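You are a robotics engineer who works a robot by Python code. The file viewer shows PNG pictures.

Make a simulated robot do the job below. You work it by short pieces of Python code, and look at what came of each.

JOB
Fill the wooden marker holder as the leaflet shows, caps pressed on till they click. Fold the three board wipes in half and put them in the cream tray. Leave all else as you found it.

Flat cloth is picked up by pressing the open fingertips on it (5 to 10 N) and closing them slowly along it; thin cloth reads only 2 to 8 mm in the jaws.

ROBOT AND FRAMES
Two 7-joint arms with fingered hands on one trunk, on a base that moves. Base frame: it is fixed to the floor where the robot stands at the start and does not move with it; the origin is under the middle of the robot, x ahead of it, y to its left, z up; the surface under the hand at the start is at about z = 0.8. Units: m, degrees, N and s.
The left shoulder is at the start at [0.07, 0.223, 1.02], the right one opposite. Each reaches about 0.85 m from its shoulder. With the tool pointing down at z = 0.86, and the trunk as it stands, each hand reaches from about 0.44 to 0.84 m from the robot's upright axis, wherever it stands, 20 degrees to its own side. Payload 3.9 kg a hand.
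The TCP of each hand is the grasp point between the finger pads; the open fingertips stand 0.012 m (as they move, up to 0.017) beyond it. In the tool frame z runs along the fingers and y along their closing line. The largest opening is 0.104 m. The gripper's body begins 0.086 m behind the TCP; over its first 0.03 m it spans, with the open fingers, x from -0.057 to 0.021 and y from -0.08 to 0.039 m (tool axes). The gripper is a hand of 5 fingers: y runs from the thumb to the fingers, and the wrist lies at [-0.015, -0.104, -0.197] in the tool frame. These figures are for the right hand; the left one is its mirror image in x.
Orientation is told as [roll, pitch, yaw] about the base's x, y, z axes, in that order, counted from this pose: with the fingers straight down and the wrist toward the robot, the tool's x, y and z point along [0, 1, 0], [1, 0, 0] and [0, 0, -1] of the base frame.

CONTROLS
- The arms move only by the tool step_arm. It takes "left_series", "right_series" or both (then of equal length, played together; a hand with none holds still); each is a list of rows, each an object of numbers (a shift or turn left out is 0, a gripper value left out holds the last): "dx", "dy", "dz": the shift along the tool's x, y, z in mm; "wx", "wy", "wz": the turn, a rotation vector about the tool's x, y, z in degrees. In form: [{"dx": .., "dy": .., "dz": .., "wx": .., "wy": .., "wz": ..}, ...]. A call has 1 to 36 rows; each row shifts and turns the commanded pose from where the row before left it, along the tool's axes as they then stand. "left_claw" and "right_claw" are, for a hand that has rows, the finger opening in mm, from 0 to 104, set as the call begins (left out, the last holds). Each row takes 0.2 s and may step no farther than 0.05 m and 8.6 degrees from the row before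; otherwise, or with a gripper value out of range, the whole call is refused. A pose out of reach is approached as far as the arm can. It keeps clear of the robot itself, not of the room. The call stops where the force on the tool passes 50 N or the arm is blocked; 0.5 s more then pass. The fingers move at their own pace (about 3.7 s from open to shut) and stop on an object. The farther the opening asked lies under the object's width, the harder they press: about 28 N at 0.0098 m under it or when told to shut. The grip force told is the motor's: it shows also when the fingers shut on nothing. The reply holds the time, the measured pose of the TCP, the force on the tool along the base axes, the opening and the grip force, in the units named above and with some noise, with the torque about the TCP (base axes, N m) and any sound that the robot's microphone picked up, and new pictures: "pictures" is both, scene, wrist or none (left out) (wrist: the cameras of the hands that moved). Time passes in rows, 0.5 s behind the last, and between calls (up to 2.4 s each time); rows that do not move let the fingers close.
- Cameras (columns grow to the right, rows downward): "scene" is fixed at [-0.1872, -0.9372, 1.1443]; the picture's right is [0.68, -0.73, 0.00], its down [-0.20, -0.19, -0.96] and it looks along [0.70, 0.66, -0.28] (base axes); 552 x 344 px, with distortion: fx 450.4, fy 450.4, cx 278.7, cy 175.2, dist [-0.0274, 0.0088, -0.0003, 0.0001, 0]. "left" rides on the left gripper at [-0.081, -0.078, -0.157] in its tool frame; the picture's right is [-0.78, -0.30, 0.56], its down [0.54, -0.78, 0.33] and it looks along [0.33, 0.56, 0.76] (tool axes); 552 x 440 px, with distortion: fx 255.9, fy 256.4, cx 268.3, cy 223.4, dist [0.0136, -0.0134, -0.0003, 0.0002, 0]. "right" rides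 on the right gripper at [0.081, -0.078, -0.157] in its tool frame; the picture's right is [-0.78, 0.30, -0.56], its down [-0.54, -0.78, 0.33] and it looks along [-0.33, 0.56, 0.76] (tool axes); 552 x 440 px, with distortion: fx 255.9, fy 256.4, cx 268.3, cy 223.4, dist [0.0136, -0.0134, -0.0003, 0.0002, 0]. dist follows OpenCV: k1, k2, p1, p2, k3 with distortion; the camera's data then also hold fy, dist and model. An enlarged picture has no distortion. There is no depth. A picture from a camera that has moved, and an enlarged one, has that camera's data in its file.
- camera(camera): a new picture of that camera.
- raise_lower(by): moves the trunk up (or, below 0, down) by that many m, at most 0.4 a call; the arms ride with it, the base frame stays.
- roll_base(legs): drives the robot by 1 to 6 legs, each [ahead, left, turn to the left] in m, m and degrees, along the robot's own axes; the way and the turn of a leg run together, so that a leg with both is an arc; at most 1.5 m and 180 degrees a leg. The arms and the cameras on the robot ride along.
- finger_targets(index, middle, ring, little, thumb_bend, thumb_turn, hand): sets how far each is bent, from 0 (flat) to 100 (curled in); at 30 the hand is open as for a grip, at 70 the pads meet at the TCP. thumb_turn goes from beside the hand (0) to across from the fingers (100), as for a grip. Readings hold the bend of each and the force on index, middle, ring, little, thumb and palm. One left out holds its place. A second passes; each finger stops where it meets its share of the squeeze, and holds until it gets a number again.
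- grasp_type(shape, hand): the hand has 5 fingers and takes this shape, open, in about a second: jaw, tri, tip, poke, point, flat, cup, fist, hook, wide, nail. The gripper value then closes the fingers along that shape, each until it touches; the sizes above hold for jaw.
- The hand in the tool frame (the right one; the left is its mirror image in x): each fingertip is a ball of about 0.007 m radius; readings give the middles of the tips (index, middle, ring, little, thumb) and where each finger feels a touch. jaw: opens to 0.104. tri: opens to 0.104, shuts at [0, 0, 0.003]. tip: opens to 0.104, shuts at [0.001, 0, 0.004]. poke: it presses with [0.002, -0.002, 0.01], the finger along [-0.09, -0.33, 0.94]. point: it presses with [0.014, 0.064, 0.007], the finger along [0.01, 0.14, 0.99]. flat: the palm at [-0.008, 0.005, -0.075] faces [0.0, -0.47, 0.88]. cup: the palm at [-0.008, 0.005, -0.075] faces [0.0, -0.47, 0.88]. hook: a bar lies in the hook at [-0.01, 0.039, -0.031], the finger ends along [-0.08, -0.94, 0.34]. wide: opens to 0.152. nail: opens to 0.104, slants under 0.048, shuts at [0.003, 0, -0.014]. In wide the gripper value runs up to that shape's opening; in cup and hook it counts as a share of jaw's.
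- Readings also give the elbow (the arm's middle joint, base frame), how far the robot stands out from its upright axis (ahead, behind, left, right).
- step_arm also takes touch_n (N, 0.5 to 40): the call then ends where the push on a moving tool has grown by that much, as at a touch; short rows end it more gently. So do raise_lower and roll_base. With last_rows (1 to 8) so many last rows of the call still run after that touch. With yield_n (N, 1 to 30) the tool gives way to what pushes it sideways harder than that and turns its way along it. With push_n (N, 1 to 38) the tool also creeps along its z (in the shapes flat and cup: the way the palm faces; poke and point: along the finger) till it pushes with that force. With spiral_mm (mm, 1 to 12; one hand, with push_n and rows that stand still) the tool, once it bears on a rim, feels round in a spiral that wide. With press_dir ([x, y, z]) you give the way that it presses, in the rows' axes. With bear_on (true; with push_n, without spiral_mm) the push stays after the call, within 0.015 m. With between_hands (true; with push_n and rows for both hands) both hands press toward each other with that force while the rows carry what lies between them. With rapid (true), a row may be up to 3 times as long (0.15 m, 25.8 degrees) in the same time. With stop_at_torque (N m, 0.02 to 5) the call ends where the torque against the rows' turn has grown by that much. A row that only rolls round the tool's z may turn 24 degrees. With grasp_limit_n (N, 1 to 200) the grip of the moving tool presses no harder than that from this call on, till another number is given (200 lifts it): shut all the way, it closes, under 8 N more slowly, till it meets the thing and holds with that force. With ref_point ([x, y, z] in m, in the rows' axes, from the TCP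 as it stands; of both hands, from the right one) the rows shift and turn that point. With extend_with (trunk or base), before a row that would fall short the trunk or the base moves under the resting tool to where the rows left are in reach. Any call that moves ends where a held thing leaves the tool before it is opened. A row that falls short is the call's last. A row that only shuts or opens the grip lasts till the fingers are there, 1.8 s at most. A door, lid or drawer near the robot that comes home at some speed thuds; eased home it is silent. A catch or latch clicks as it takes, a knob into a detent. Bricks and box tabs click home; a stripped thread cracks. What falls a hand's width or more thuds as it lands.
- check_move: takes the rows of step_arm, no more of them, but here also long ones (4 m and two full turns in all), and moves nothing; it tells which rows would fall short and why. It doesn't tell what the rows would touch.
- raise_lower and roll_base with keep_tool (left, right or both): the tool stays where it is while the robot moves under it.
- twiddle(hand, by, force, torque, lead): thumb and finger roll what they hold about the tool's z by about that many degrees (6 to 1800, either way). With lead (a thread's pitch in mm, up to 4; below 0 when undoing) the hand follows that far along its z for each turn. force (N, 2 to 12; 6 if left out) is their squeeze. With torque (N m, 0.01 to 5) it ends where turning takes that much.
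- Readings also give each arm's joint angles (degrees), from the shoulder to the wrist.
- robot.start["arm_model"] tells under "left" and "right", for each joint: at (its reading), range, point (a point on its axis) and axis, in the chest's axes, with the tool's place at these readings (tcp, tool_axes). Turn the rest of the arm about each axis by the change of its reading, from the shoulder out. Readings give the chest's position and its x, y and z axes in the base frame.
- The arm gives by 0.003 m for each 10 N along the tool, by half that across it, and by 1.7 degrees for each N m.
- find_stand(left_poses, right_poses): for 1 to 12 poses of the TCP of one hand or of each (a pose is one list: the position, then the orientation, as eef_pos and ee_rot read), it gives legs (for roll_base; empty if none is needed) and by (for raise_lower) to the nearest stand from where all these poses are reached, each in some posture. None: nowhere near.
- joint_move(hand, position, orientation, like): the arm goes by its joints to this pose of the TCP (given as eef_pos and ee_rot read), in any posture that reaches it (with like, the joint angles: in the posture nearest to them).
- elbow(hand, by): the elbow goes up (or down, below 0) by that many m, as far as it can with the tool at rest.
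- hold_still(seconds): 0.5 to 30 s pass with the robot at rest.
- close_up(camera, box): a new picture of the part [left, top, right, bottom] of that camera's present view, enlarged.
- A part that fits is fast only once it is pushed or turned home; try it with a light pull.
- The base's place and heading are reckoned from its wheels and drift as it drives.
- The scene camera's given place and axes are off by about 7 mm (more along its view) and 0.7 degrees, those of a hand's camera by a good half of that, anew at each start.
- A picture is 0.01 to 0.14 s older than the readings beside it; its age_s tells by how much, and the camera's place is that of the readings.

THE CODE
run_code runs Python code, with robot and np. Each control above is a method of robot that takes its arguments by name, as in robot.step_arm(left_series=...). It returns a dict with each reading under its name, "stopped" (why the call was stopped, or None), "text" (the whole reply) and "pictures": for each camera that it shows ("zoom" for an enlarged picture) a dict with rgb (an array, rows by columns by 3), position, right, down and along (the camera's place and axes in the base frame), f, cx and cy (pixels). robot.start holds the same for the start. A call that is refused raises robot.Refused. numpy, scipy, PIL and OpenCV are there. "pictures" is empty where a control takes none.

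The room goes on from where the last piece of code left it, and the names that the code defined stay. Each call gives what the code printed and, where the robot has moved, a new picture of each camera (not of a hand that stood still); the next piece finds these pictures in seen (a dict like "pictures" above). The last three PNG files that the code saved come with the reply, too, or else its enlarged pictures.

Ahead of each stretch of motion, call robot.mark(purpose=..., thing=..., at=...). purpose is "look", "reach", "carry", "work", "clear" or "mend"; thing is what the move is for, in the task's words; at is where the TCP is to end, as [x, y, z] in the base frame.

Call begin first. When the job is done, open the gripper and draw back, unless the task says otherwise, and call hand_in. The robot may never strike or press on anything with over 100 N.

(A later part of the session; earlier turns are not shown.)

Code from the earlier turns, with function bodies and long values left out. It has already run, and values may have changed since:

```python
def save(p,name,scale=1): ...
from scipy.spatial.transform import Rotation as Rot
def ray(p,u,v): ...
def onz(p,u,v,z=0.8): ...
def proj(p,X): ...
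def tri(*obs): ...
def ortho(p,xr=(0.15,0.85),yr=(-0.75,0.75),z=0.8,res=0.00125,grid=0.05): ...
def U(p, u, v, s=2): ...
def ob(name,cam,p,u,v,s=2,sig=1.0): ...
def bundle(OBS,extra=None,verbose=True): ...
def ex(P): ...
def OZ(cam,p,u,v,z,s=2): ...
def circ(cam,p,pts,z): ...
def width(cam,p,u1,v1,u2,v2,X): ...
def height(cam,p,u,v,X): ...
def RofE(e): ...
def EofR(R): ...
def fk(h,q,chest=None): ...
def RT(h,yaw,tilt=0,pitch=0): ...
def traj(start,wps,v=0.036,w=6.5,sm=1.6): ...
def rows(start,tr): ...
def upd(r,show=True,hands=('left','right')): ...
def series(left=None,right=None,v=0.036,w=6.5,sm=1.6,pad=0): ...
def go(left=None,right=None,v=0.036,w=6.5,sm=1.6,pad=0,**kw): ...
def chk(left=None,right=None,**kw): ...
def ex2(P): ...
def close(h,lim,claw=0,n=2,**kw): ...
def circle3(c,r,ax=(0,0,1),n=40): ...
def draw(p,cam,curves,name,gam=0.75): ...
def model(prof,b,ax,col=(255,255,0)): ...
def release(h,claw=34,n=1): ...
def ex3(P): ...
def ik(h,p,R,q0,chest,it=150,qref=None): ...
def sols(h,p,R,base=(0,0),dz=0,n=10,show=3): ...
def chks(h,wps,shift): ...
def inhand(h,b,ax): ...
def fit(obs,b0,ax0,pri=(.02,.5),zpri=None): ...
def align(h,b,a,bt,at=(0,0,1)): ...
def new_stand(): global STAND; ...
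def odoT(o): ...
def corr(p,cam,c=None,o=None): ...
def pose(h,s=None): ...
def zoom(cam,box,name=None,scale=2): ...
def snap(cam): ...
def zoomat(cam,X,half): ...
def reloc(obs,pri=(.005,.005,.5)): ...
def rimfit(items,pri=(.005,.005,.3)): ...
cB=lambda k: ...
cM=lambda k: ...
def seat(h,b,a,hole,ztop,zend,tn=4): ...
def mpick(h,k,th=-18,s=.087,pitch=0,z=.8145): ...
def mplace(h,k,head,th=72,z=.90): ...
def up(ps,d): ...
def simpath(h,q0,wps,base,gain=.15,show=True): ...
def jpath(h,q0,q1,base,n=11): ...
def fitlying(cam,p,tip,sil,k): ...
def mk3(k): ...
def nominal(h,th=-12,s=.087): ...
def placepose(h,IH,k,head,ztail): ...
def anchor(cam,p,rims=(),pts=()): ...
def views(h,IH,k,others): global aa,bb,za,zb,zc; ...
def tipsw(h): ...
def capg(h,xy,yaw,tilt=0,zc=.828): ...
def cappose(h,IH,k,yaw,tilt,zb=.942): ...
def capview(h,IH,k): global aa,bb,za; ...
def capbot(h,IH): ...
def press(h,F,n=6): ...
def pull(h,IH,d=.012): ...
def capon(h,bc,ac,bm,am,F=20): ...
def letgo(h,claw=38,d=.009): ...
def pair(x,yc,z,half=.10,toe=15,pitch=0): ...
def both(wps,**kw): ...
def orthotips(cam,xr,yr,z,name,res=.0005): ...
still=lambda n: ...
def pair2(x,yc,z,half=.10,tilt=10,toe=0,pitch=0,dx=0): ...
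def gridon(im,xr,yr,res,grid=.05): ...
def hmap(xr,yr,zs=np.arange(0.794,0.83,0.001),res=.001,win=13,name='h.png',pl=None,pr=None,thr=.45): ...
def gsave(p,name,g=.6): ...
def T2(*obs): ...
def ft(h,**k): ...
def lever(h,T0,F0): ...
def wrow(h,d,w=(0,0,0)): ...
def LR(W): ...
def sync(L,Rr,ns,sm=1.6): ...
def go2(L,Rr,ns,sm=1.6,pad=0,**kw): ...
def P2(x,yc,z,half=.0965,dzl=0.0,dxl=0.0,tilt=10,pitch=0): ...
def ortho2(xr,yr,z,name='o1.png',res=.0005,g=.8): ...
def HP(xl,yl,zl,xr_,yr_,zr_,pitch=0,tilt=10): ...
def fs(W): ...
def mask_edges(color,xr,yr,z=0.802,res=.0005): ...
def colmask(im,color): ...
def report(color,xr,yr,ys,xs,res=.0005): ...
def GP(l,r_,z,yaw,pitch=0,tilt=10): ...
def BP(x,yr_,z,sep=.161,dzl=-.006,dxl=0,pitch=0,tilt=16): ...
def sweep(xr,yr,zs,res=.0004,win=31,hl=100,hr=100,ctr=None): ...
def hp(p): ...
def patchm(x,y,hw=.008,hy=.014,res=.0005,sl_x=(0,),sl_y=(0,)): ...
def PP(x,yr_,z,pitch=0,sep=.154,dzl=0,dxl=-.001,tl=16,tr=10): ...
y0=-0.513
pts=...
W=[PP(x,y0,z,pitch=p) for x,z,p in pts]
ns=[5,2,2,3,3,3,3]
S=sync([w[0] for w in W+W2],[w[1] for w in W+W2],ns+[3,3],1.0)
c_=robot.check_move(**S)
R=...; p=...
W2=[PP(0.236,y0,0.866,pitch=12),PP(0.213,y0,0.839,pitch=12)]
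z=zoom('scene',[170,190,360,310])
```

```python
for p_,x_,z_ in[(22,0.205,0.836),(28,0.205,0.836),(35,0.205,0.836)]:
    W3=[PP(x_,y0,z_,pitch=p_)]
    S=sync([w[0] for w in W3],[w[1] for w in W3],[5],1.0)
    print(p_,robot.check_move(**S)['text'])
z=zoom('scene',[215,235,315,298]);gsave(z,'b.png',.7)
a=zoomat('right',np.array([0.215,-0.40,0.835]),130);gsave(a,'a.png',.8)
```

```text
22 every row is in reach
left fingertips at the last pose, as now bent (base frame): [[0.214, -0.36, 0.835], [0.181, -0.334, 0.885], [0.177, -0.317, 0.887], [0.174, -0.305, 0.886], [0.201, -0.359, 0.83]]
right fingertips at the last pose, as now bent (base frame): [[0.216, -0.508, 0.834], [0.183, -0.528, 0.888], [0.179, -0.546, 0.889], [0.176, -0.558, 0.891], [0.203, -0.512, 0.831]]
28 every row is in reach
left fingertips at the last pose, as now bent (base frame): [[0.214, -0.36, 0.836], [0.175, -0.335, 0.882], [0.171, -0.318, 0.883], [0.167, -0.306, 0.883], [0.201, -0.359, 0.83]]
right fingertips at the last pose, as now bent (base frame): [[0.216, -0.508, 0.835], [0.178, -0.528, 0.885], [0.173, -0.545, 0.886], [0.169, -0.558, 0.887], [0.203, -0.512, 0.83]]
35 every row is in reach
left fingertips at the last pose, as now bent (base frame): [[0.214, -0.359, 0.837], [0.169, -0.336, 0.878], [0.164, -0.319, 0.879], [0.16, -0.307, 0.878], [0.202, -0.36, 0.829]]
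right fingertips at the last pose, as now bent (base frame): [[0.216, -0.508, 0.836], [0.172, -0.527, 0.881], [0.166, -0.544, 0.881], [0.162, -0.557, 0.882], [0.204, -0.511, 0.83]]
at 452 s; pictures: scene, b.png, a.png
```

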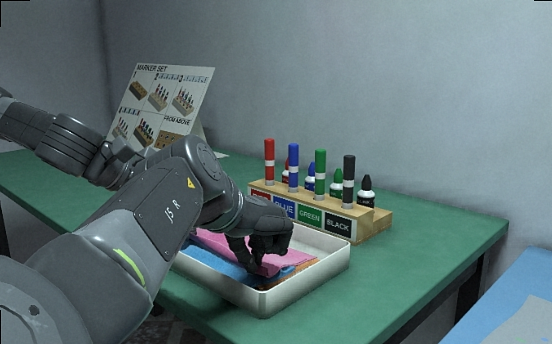

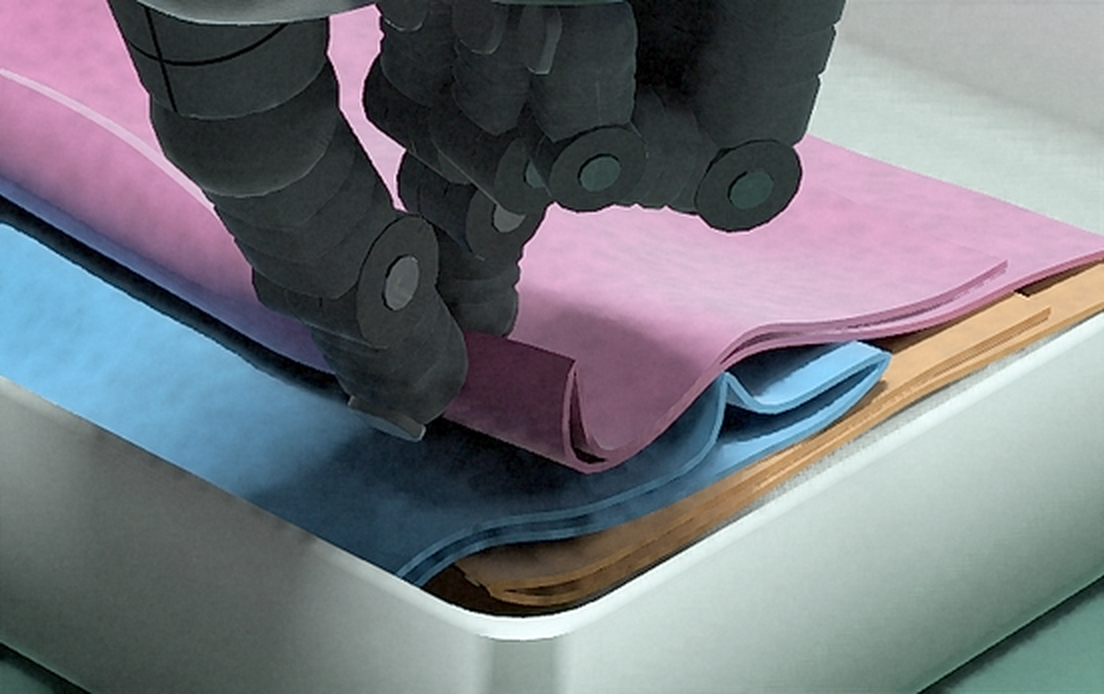

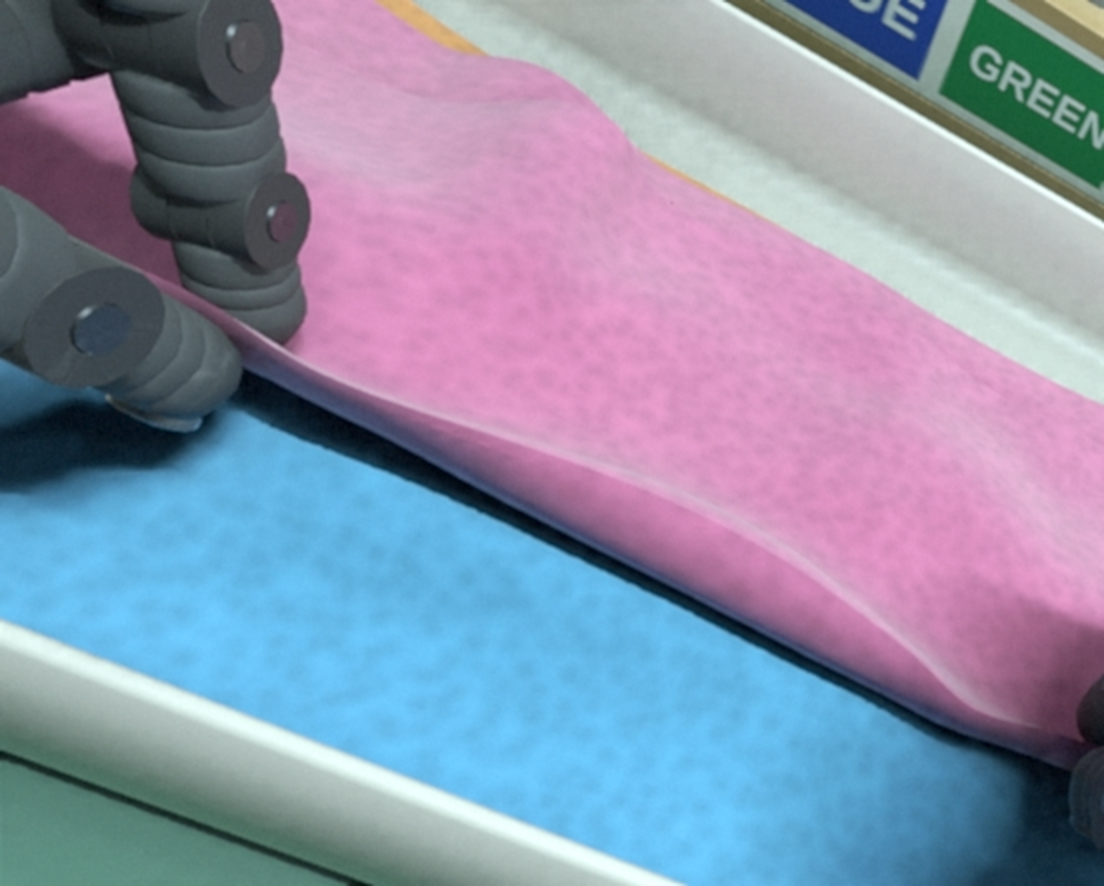

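```python
W3=[PP(0.209,y0-0.0005,0.839,pitch=22,sep=.156)]
r=go2([w[0] for w in W3],[w[1] for w in W3],[3],sm=1.0)
robot.mark(purpose='clear',thing='pink board wipe',at=[0.185,-0.513,0.90])
r=robot.step_arm(left_series=still(3),right_series=still(3),left_claw=17,right_claw=17);upd(r)
z=zoom('scene',[215,235,315,298]);gsave(z,'b.png',.7)
a=zoomat('right',np.array([0.215,-0.40,0.835]),130);gsave(a,'a.png',.8)
```

```text
t 454.1 stopped: None base [-0.2395, -0.2767, -0.2] chest [-0.2634, -0.2782, 1.2333]
  left [0.2095, -0.3556, 0.8392] [-17.0, -21.1, 6.5] F [-1.1, 0.0, -0.2] T [-0.01, -0.1, 0.02] w 0.0 g 8.1 ff [0.0, 0.0, 0.0, 0.0, 0.0, 0.0] 
     q [49.9, 12.7, -94.7, 98.1, -12.3, -78.8, 109.5] el [0.023, -0.002, 1.0219]
  right [0.2121, -0.5107, 0.8386] [10.8, -21.3, -3.8] F [0.6, -0.3, 0.0] T [0.02, 0.05, 0.03] w 0.0 g 7.7 ff [0.0, 0.1, 0.0, 0.0, 0.0, 0.0] 
     q [-0.1, 43.2, -26.9, 115.2, -1.5, -42.7, 58.5] el [-0.211, -0.717, 0.988]
  extra {"left joints allow a turn about the tool's z of": [360.0, -90.0], "right joints allow a turn about the tool's z of": [110.0, -50.0]}
t 455.5 stopped: None base [-0.2395, -0.2767, -0.2] chest [-0.2635, -0.2782, 1.2333]
  left [0.2093, -0.3556, 0.8393] [-17.0, -21.1, 6.5] F [-1.1, 0.0, -0.3] T [-0.01, -0.11, 0.01] w 0.0198 g 0.0 ff [0.0, 0.0, 0.0, 0.0, 0.1, 0.0] 
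     q [49.9, 12.7, -94.7, 98.1, -12.3, -78.8, 109.5] el [0.023, -0.002, 1.0219]
  right [0.2116, -0.5109, 0.8387] [10.8, -21.3, -3.8] F [0.5, -0.5, 0.1] T [0.04, 0.05, 0.07] w 0.0195 g 0.1 ff [0.0, 0.0, 0.1, 0.0, 0.0, 0.1] 
     q [-0.1, 43.2, -26.9, 115.3, -1.5, -42.7, 58.5] el [-0.2111, -0.718, 0.989]
  extra {'left_mean force': [-1.1, 0.1, -0.08], 'right_mean force': [0.57, -0.39, 0.03], "left joints allow a turn about the tool's z of": [360.0, -90.0], "right joints allow a turn about the tool's z of": [110.0, -50.0]}
at 456 s; pictures: scene, right, left, b.png, a.png
```

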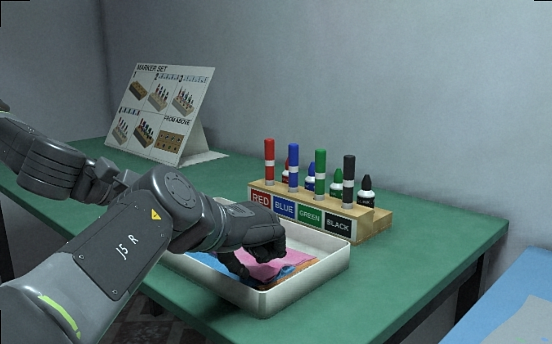

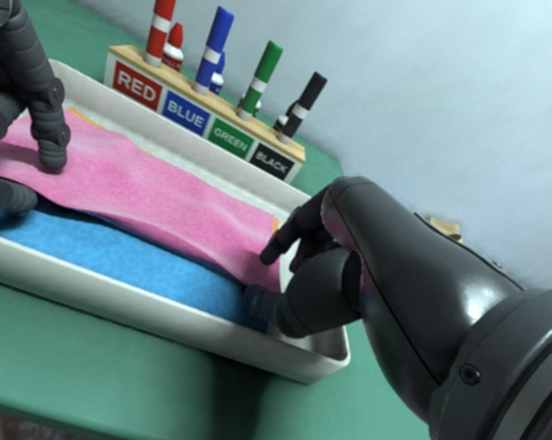

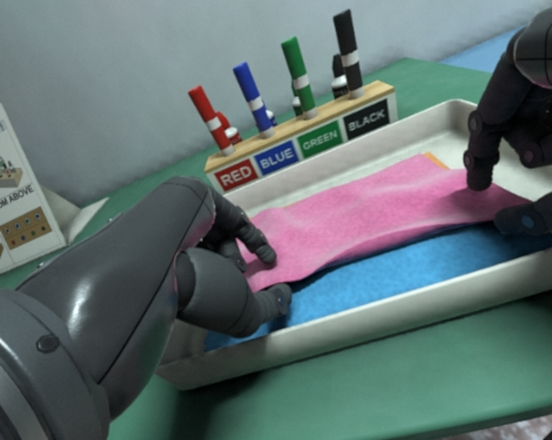

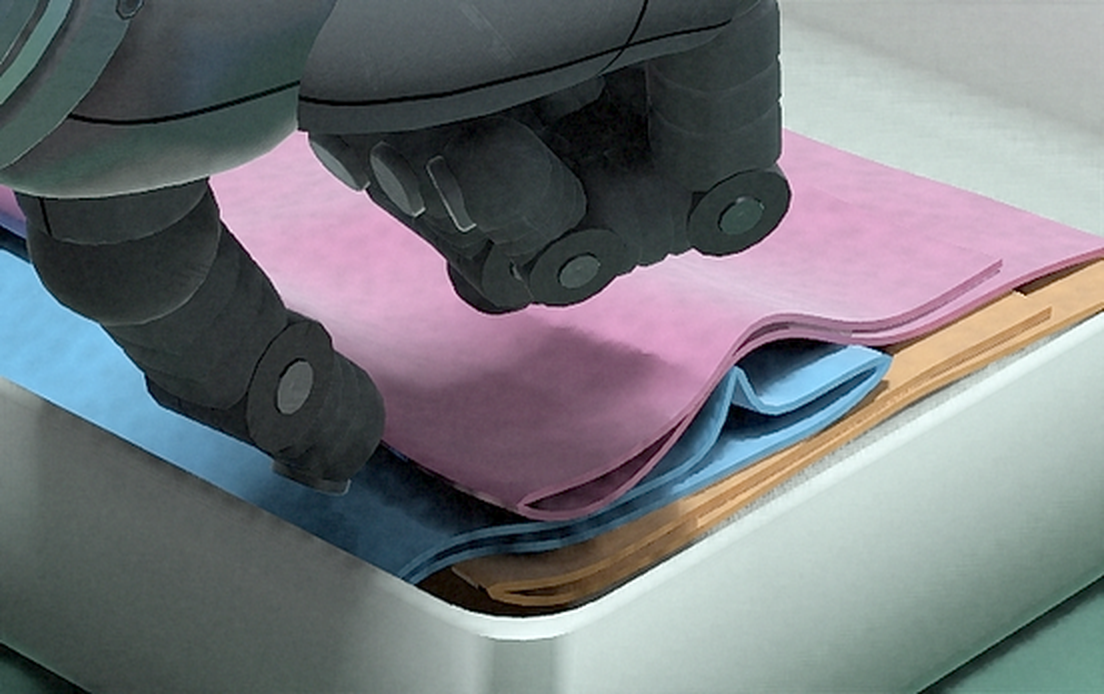

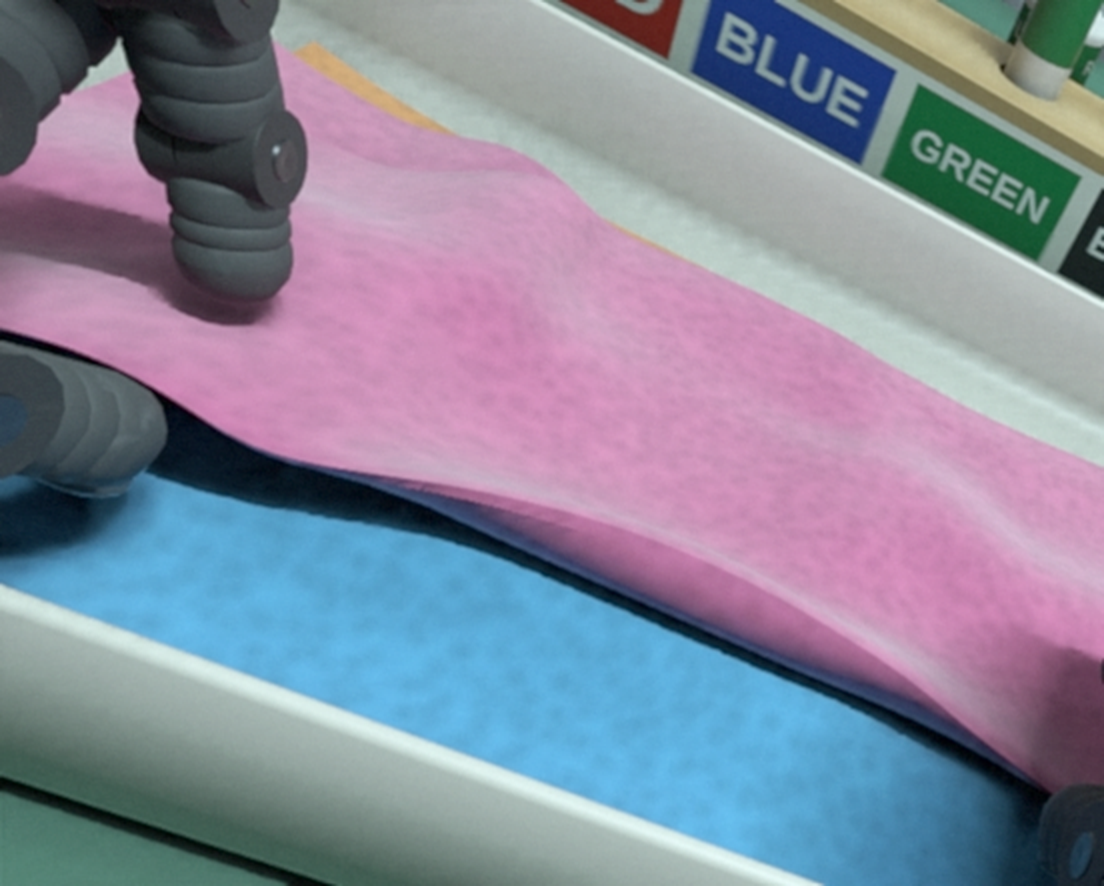

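```python
W4=[PP(0.197,y0,0.850,pitch=21,sep=.156),PP(0.183,y0,0.880,pitch=16,sep=.156),PP(0.17,y0-0.012,0.97,pitch=5,sep=.20)]
S=sync([w[0] for w in W4],[w[1] for w in W4],[2,2,4],1.0);print(robot.check_move(**S)['text'])
r=go2([w[0] for w in W4],[w[1] for w in W4],[2,2,4],sm=1.0,left_claw=26,right_claw=26)
z=zoom('scene',[130,190,370,330]);gsave(z,'b.png',.8)
ortho2((0.12,0.44),(-0.62,-0.22),0.818)
```

```text
every row is in reach
left fingertips at the last pose, as now bent (base frame): [[0.187, -0.324, 0.967], [0.163, -0.301, 1.012], [0.159, -0.284, 1.015], [0.157, -0.271, 1.018], [0.154, -0.324, 0.965]]
right fingertips at the last pose, as now bent (base frame): [[0.186, -0.522, 0.968], [0.162, -0.54, 1.014], [0.159, -0.558, 1.02], [0.157, -0.569, 1.024], [0.154, -0.523, 0.965]]
t 457.8 stopped: None base [-0.2395, -0.2767, -0.2] chest [-0.2631, -0.2782, 1.2325]
  left [0.1707, -0.3228, 0.9702] [-16.1, -5.0, 1.5] F [-0.5, 0.1, -0.3] T [-0.03, -0.08, -0.01] w 0.0276 g 0.1 ff [0.0, 0.0, 0.0, 0.1, 0.0, 0.0] 
     q [61.5, 20.5, -78.8, 120.4, 23.0, -91.2, 95.2] el [0.054, 0.041, 1.084]
  right [0.1706, -0.5232, 0.9704] [10.3, -5.2, -0.7] F [0.5, -0.7, 0.3] T [0.08, 0.08, 0.08] w 0.0276 g 0.1 ff [0.1, 0.0, 0.1, 0.1, 0.1, 0.0] 
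     q [18.2, 60.0, -23.7, 132.1, 39.7, -71.6, 53.4] el [-0.157, -0.78, 1.076]
  extra {"left joints allow a turn about the tool's z of": [70.0, -80.0], "right joints allow a turn about the tool's z of": [110.0, -220.0]}
at 458 s; pictures: scene, right, left, b.png, o1.png
```

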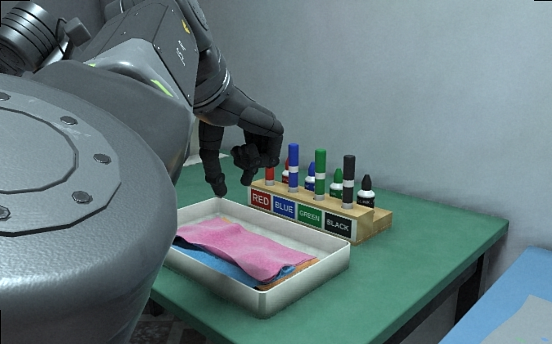

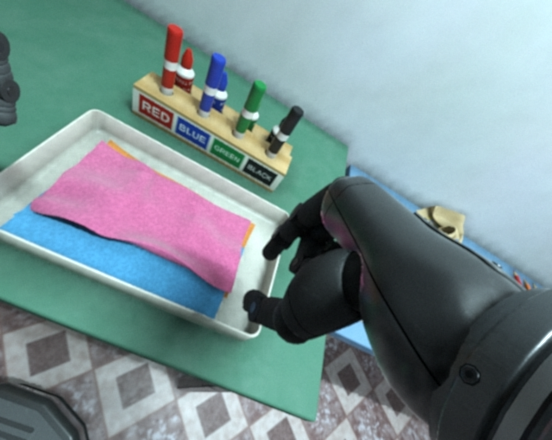

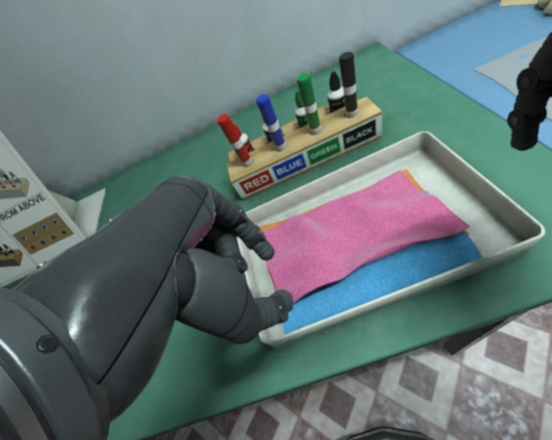

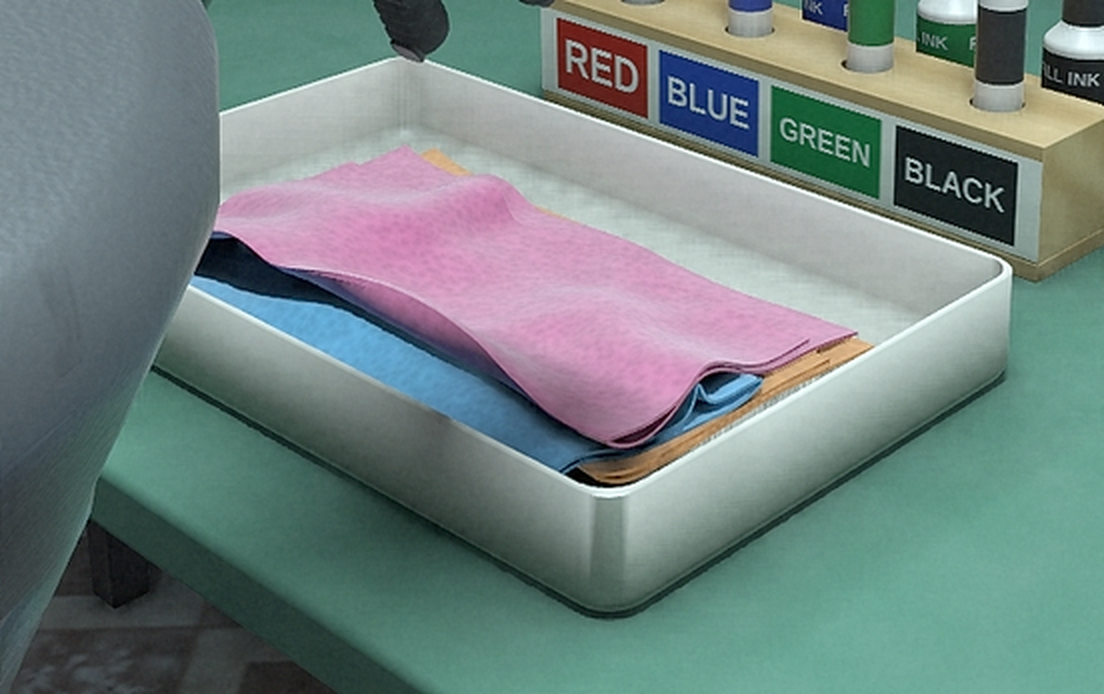

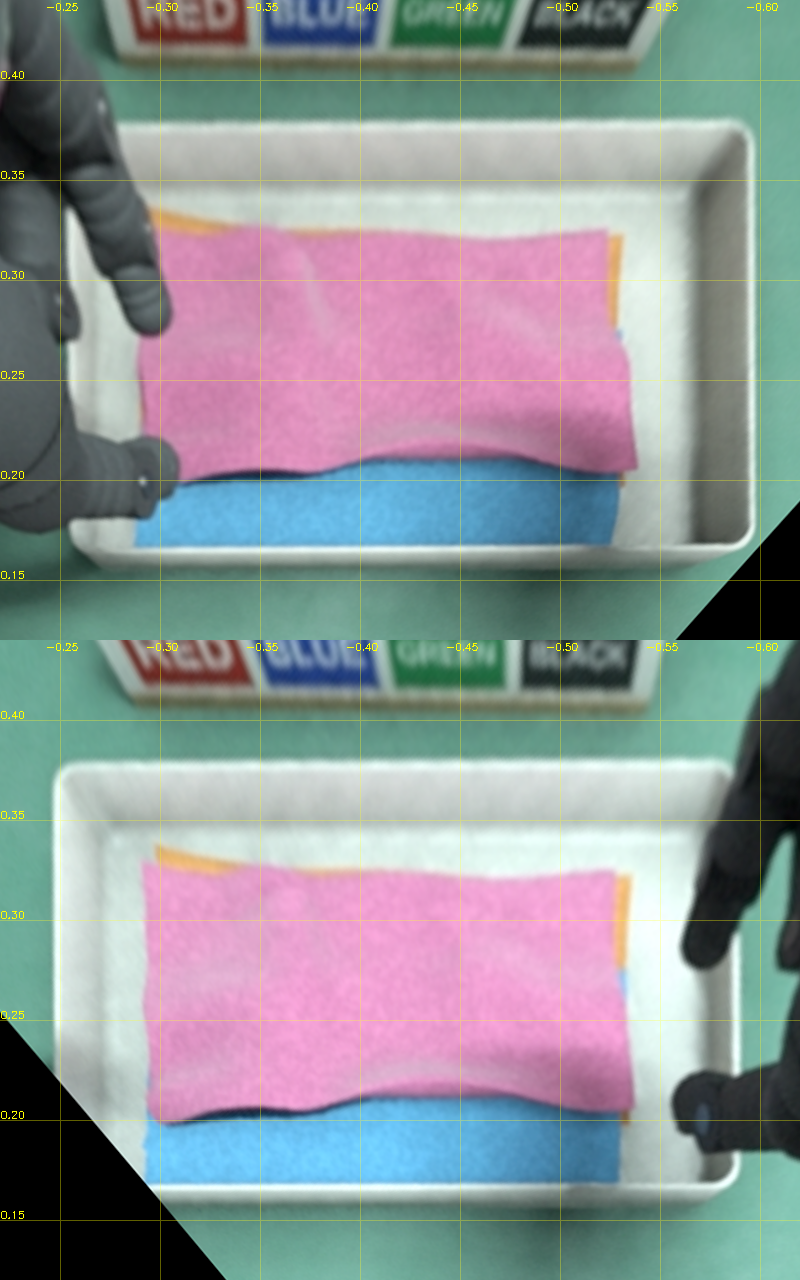

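```python
z=zoom('scene',[235,125,400,250]);gsave(z,'b.png',.8)
a=zoomat('right',np.array([0.28,-0.41,0.815]),130);gsave(a,'a.png',1.3)
c=zoomat('left',np.array([0.47,-0.405,0.88]),105);gsave(c,'c.png',.8)
```

```text
at 458 s; pictures: b.png, a.png, c.png
```

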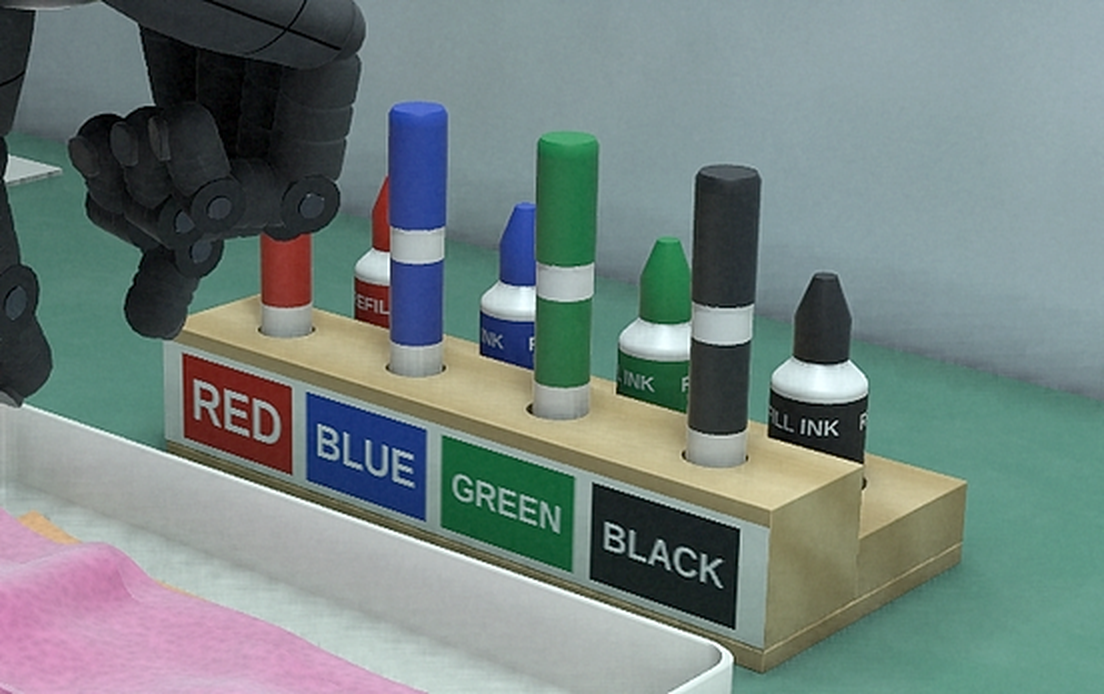

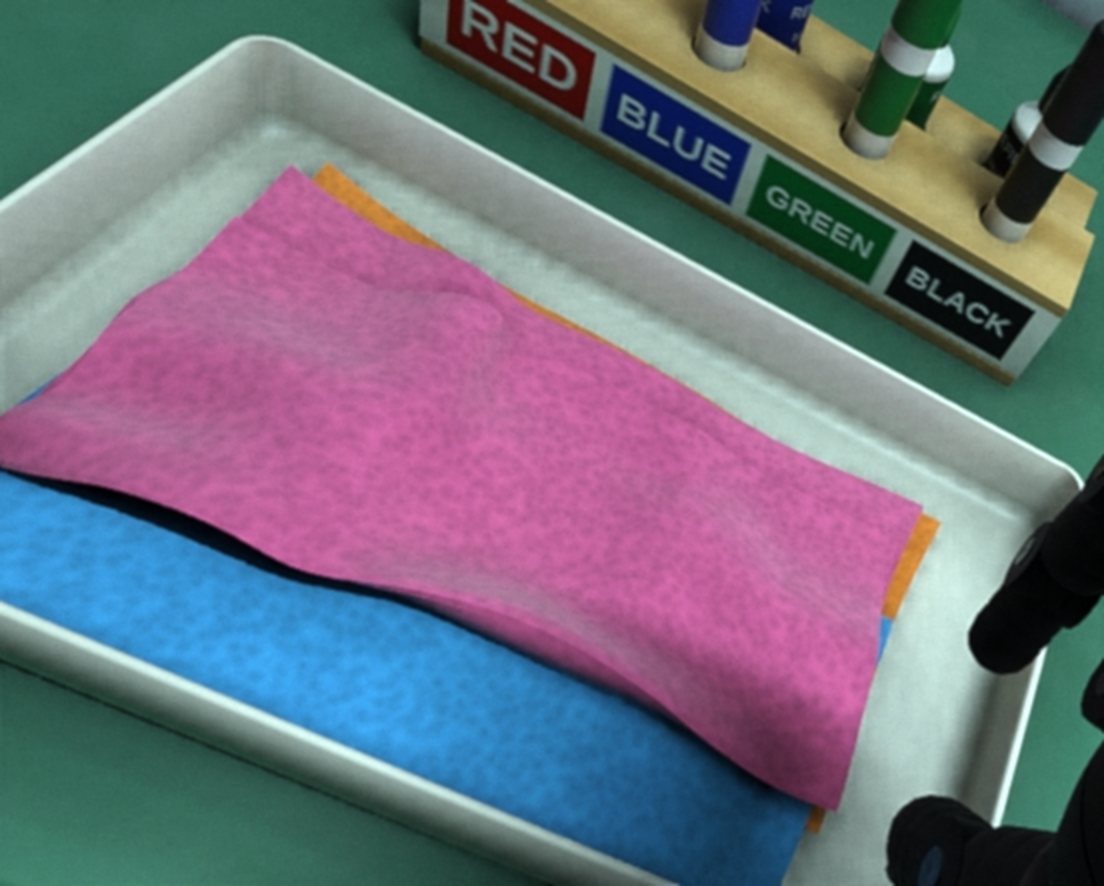

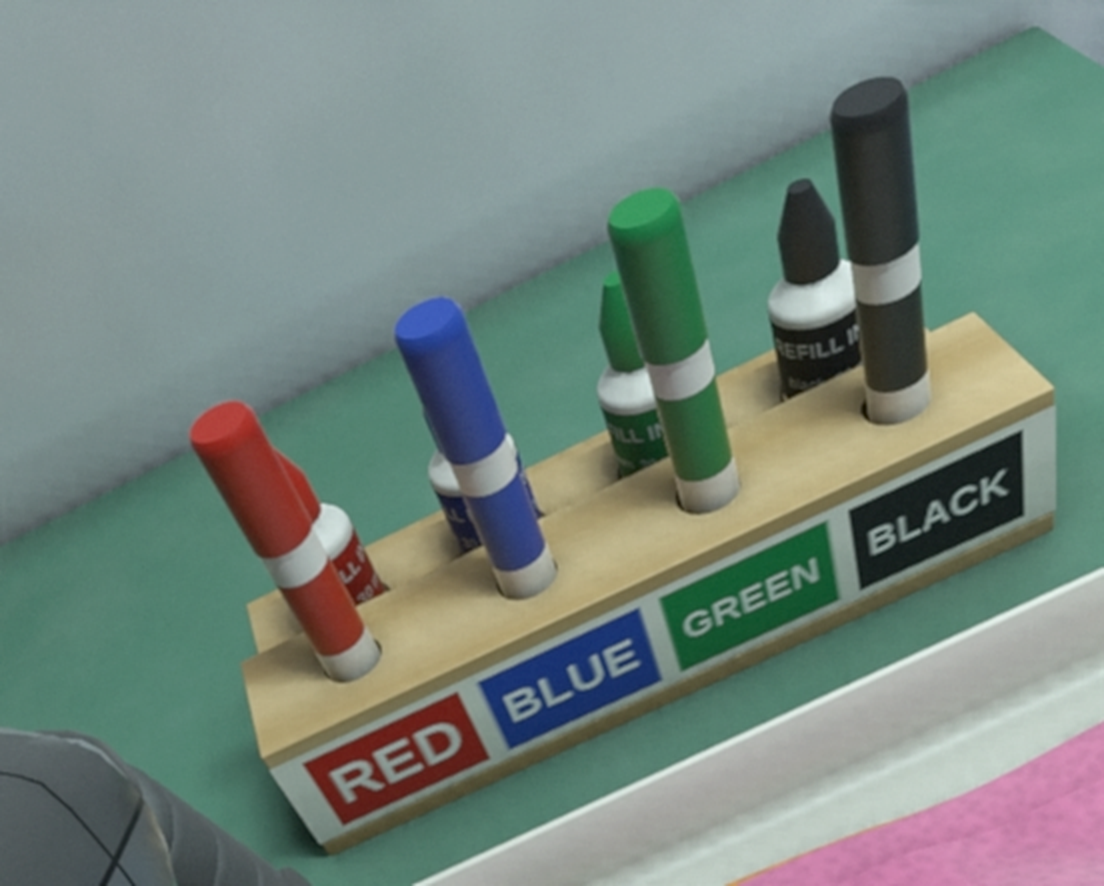

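Request:
hand_in()

```text
Handed in.
```

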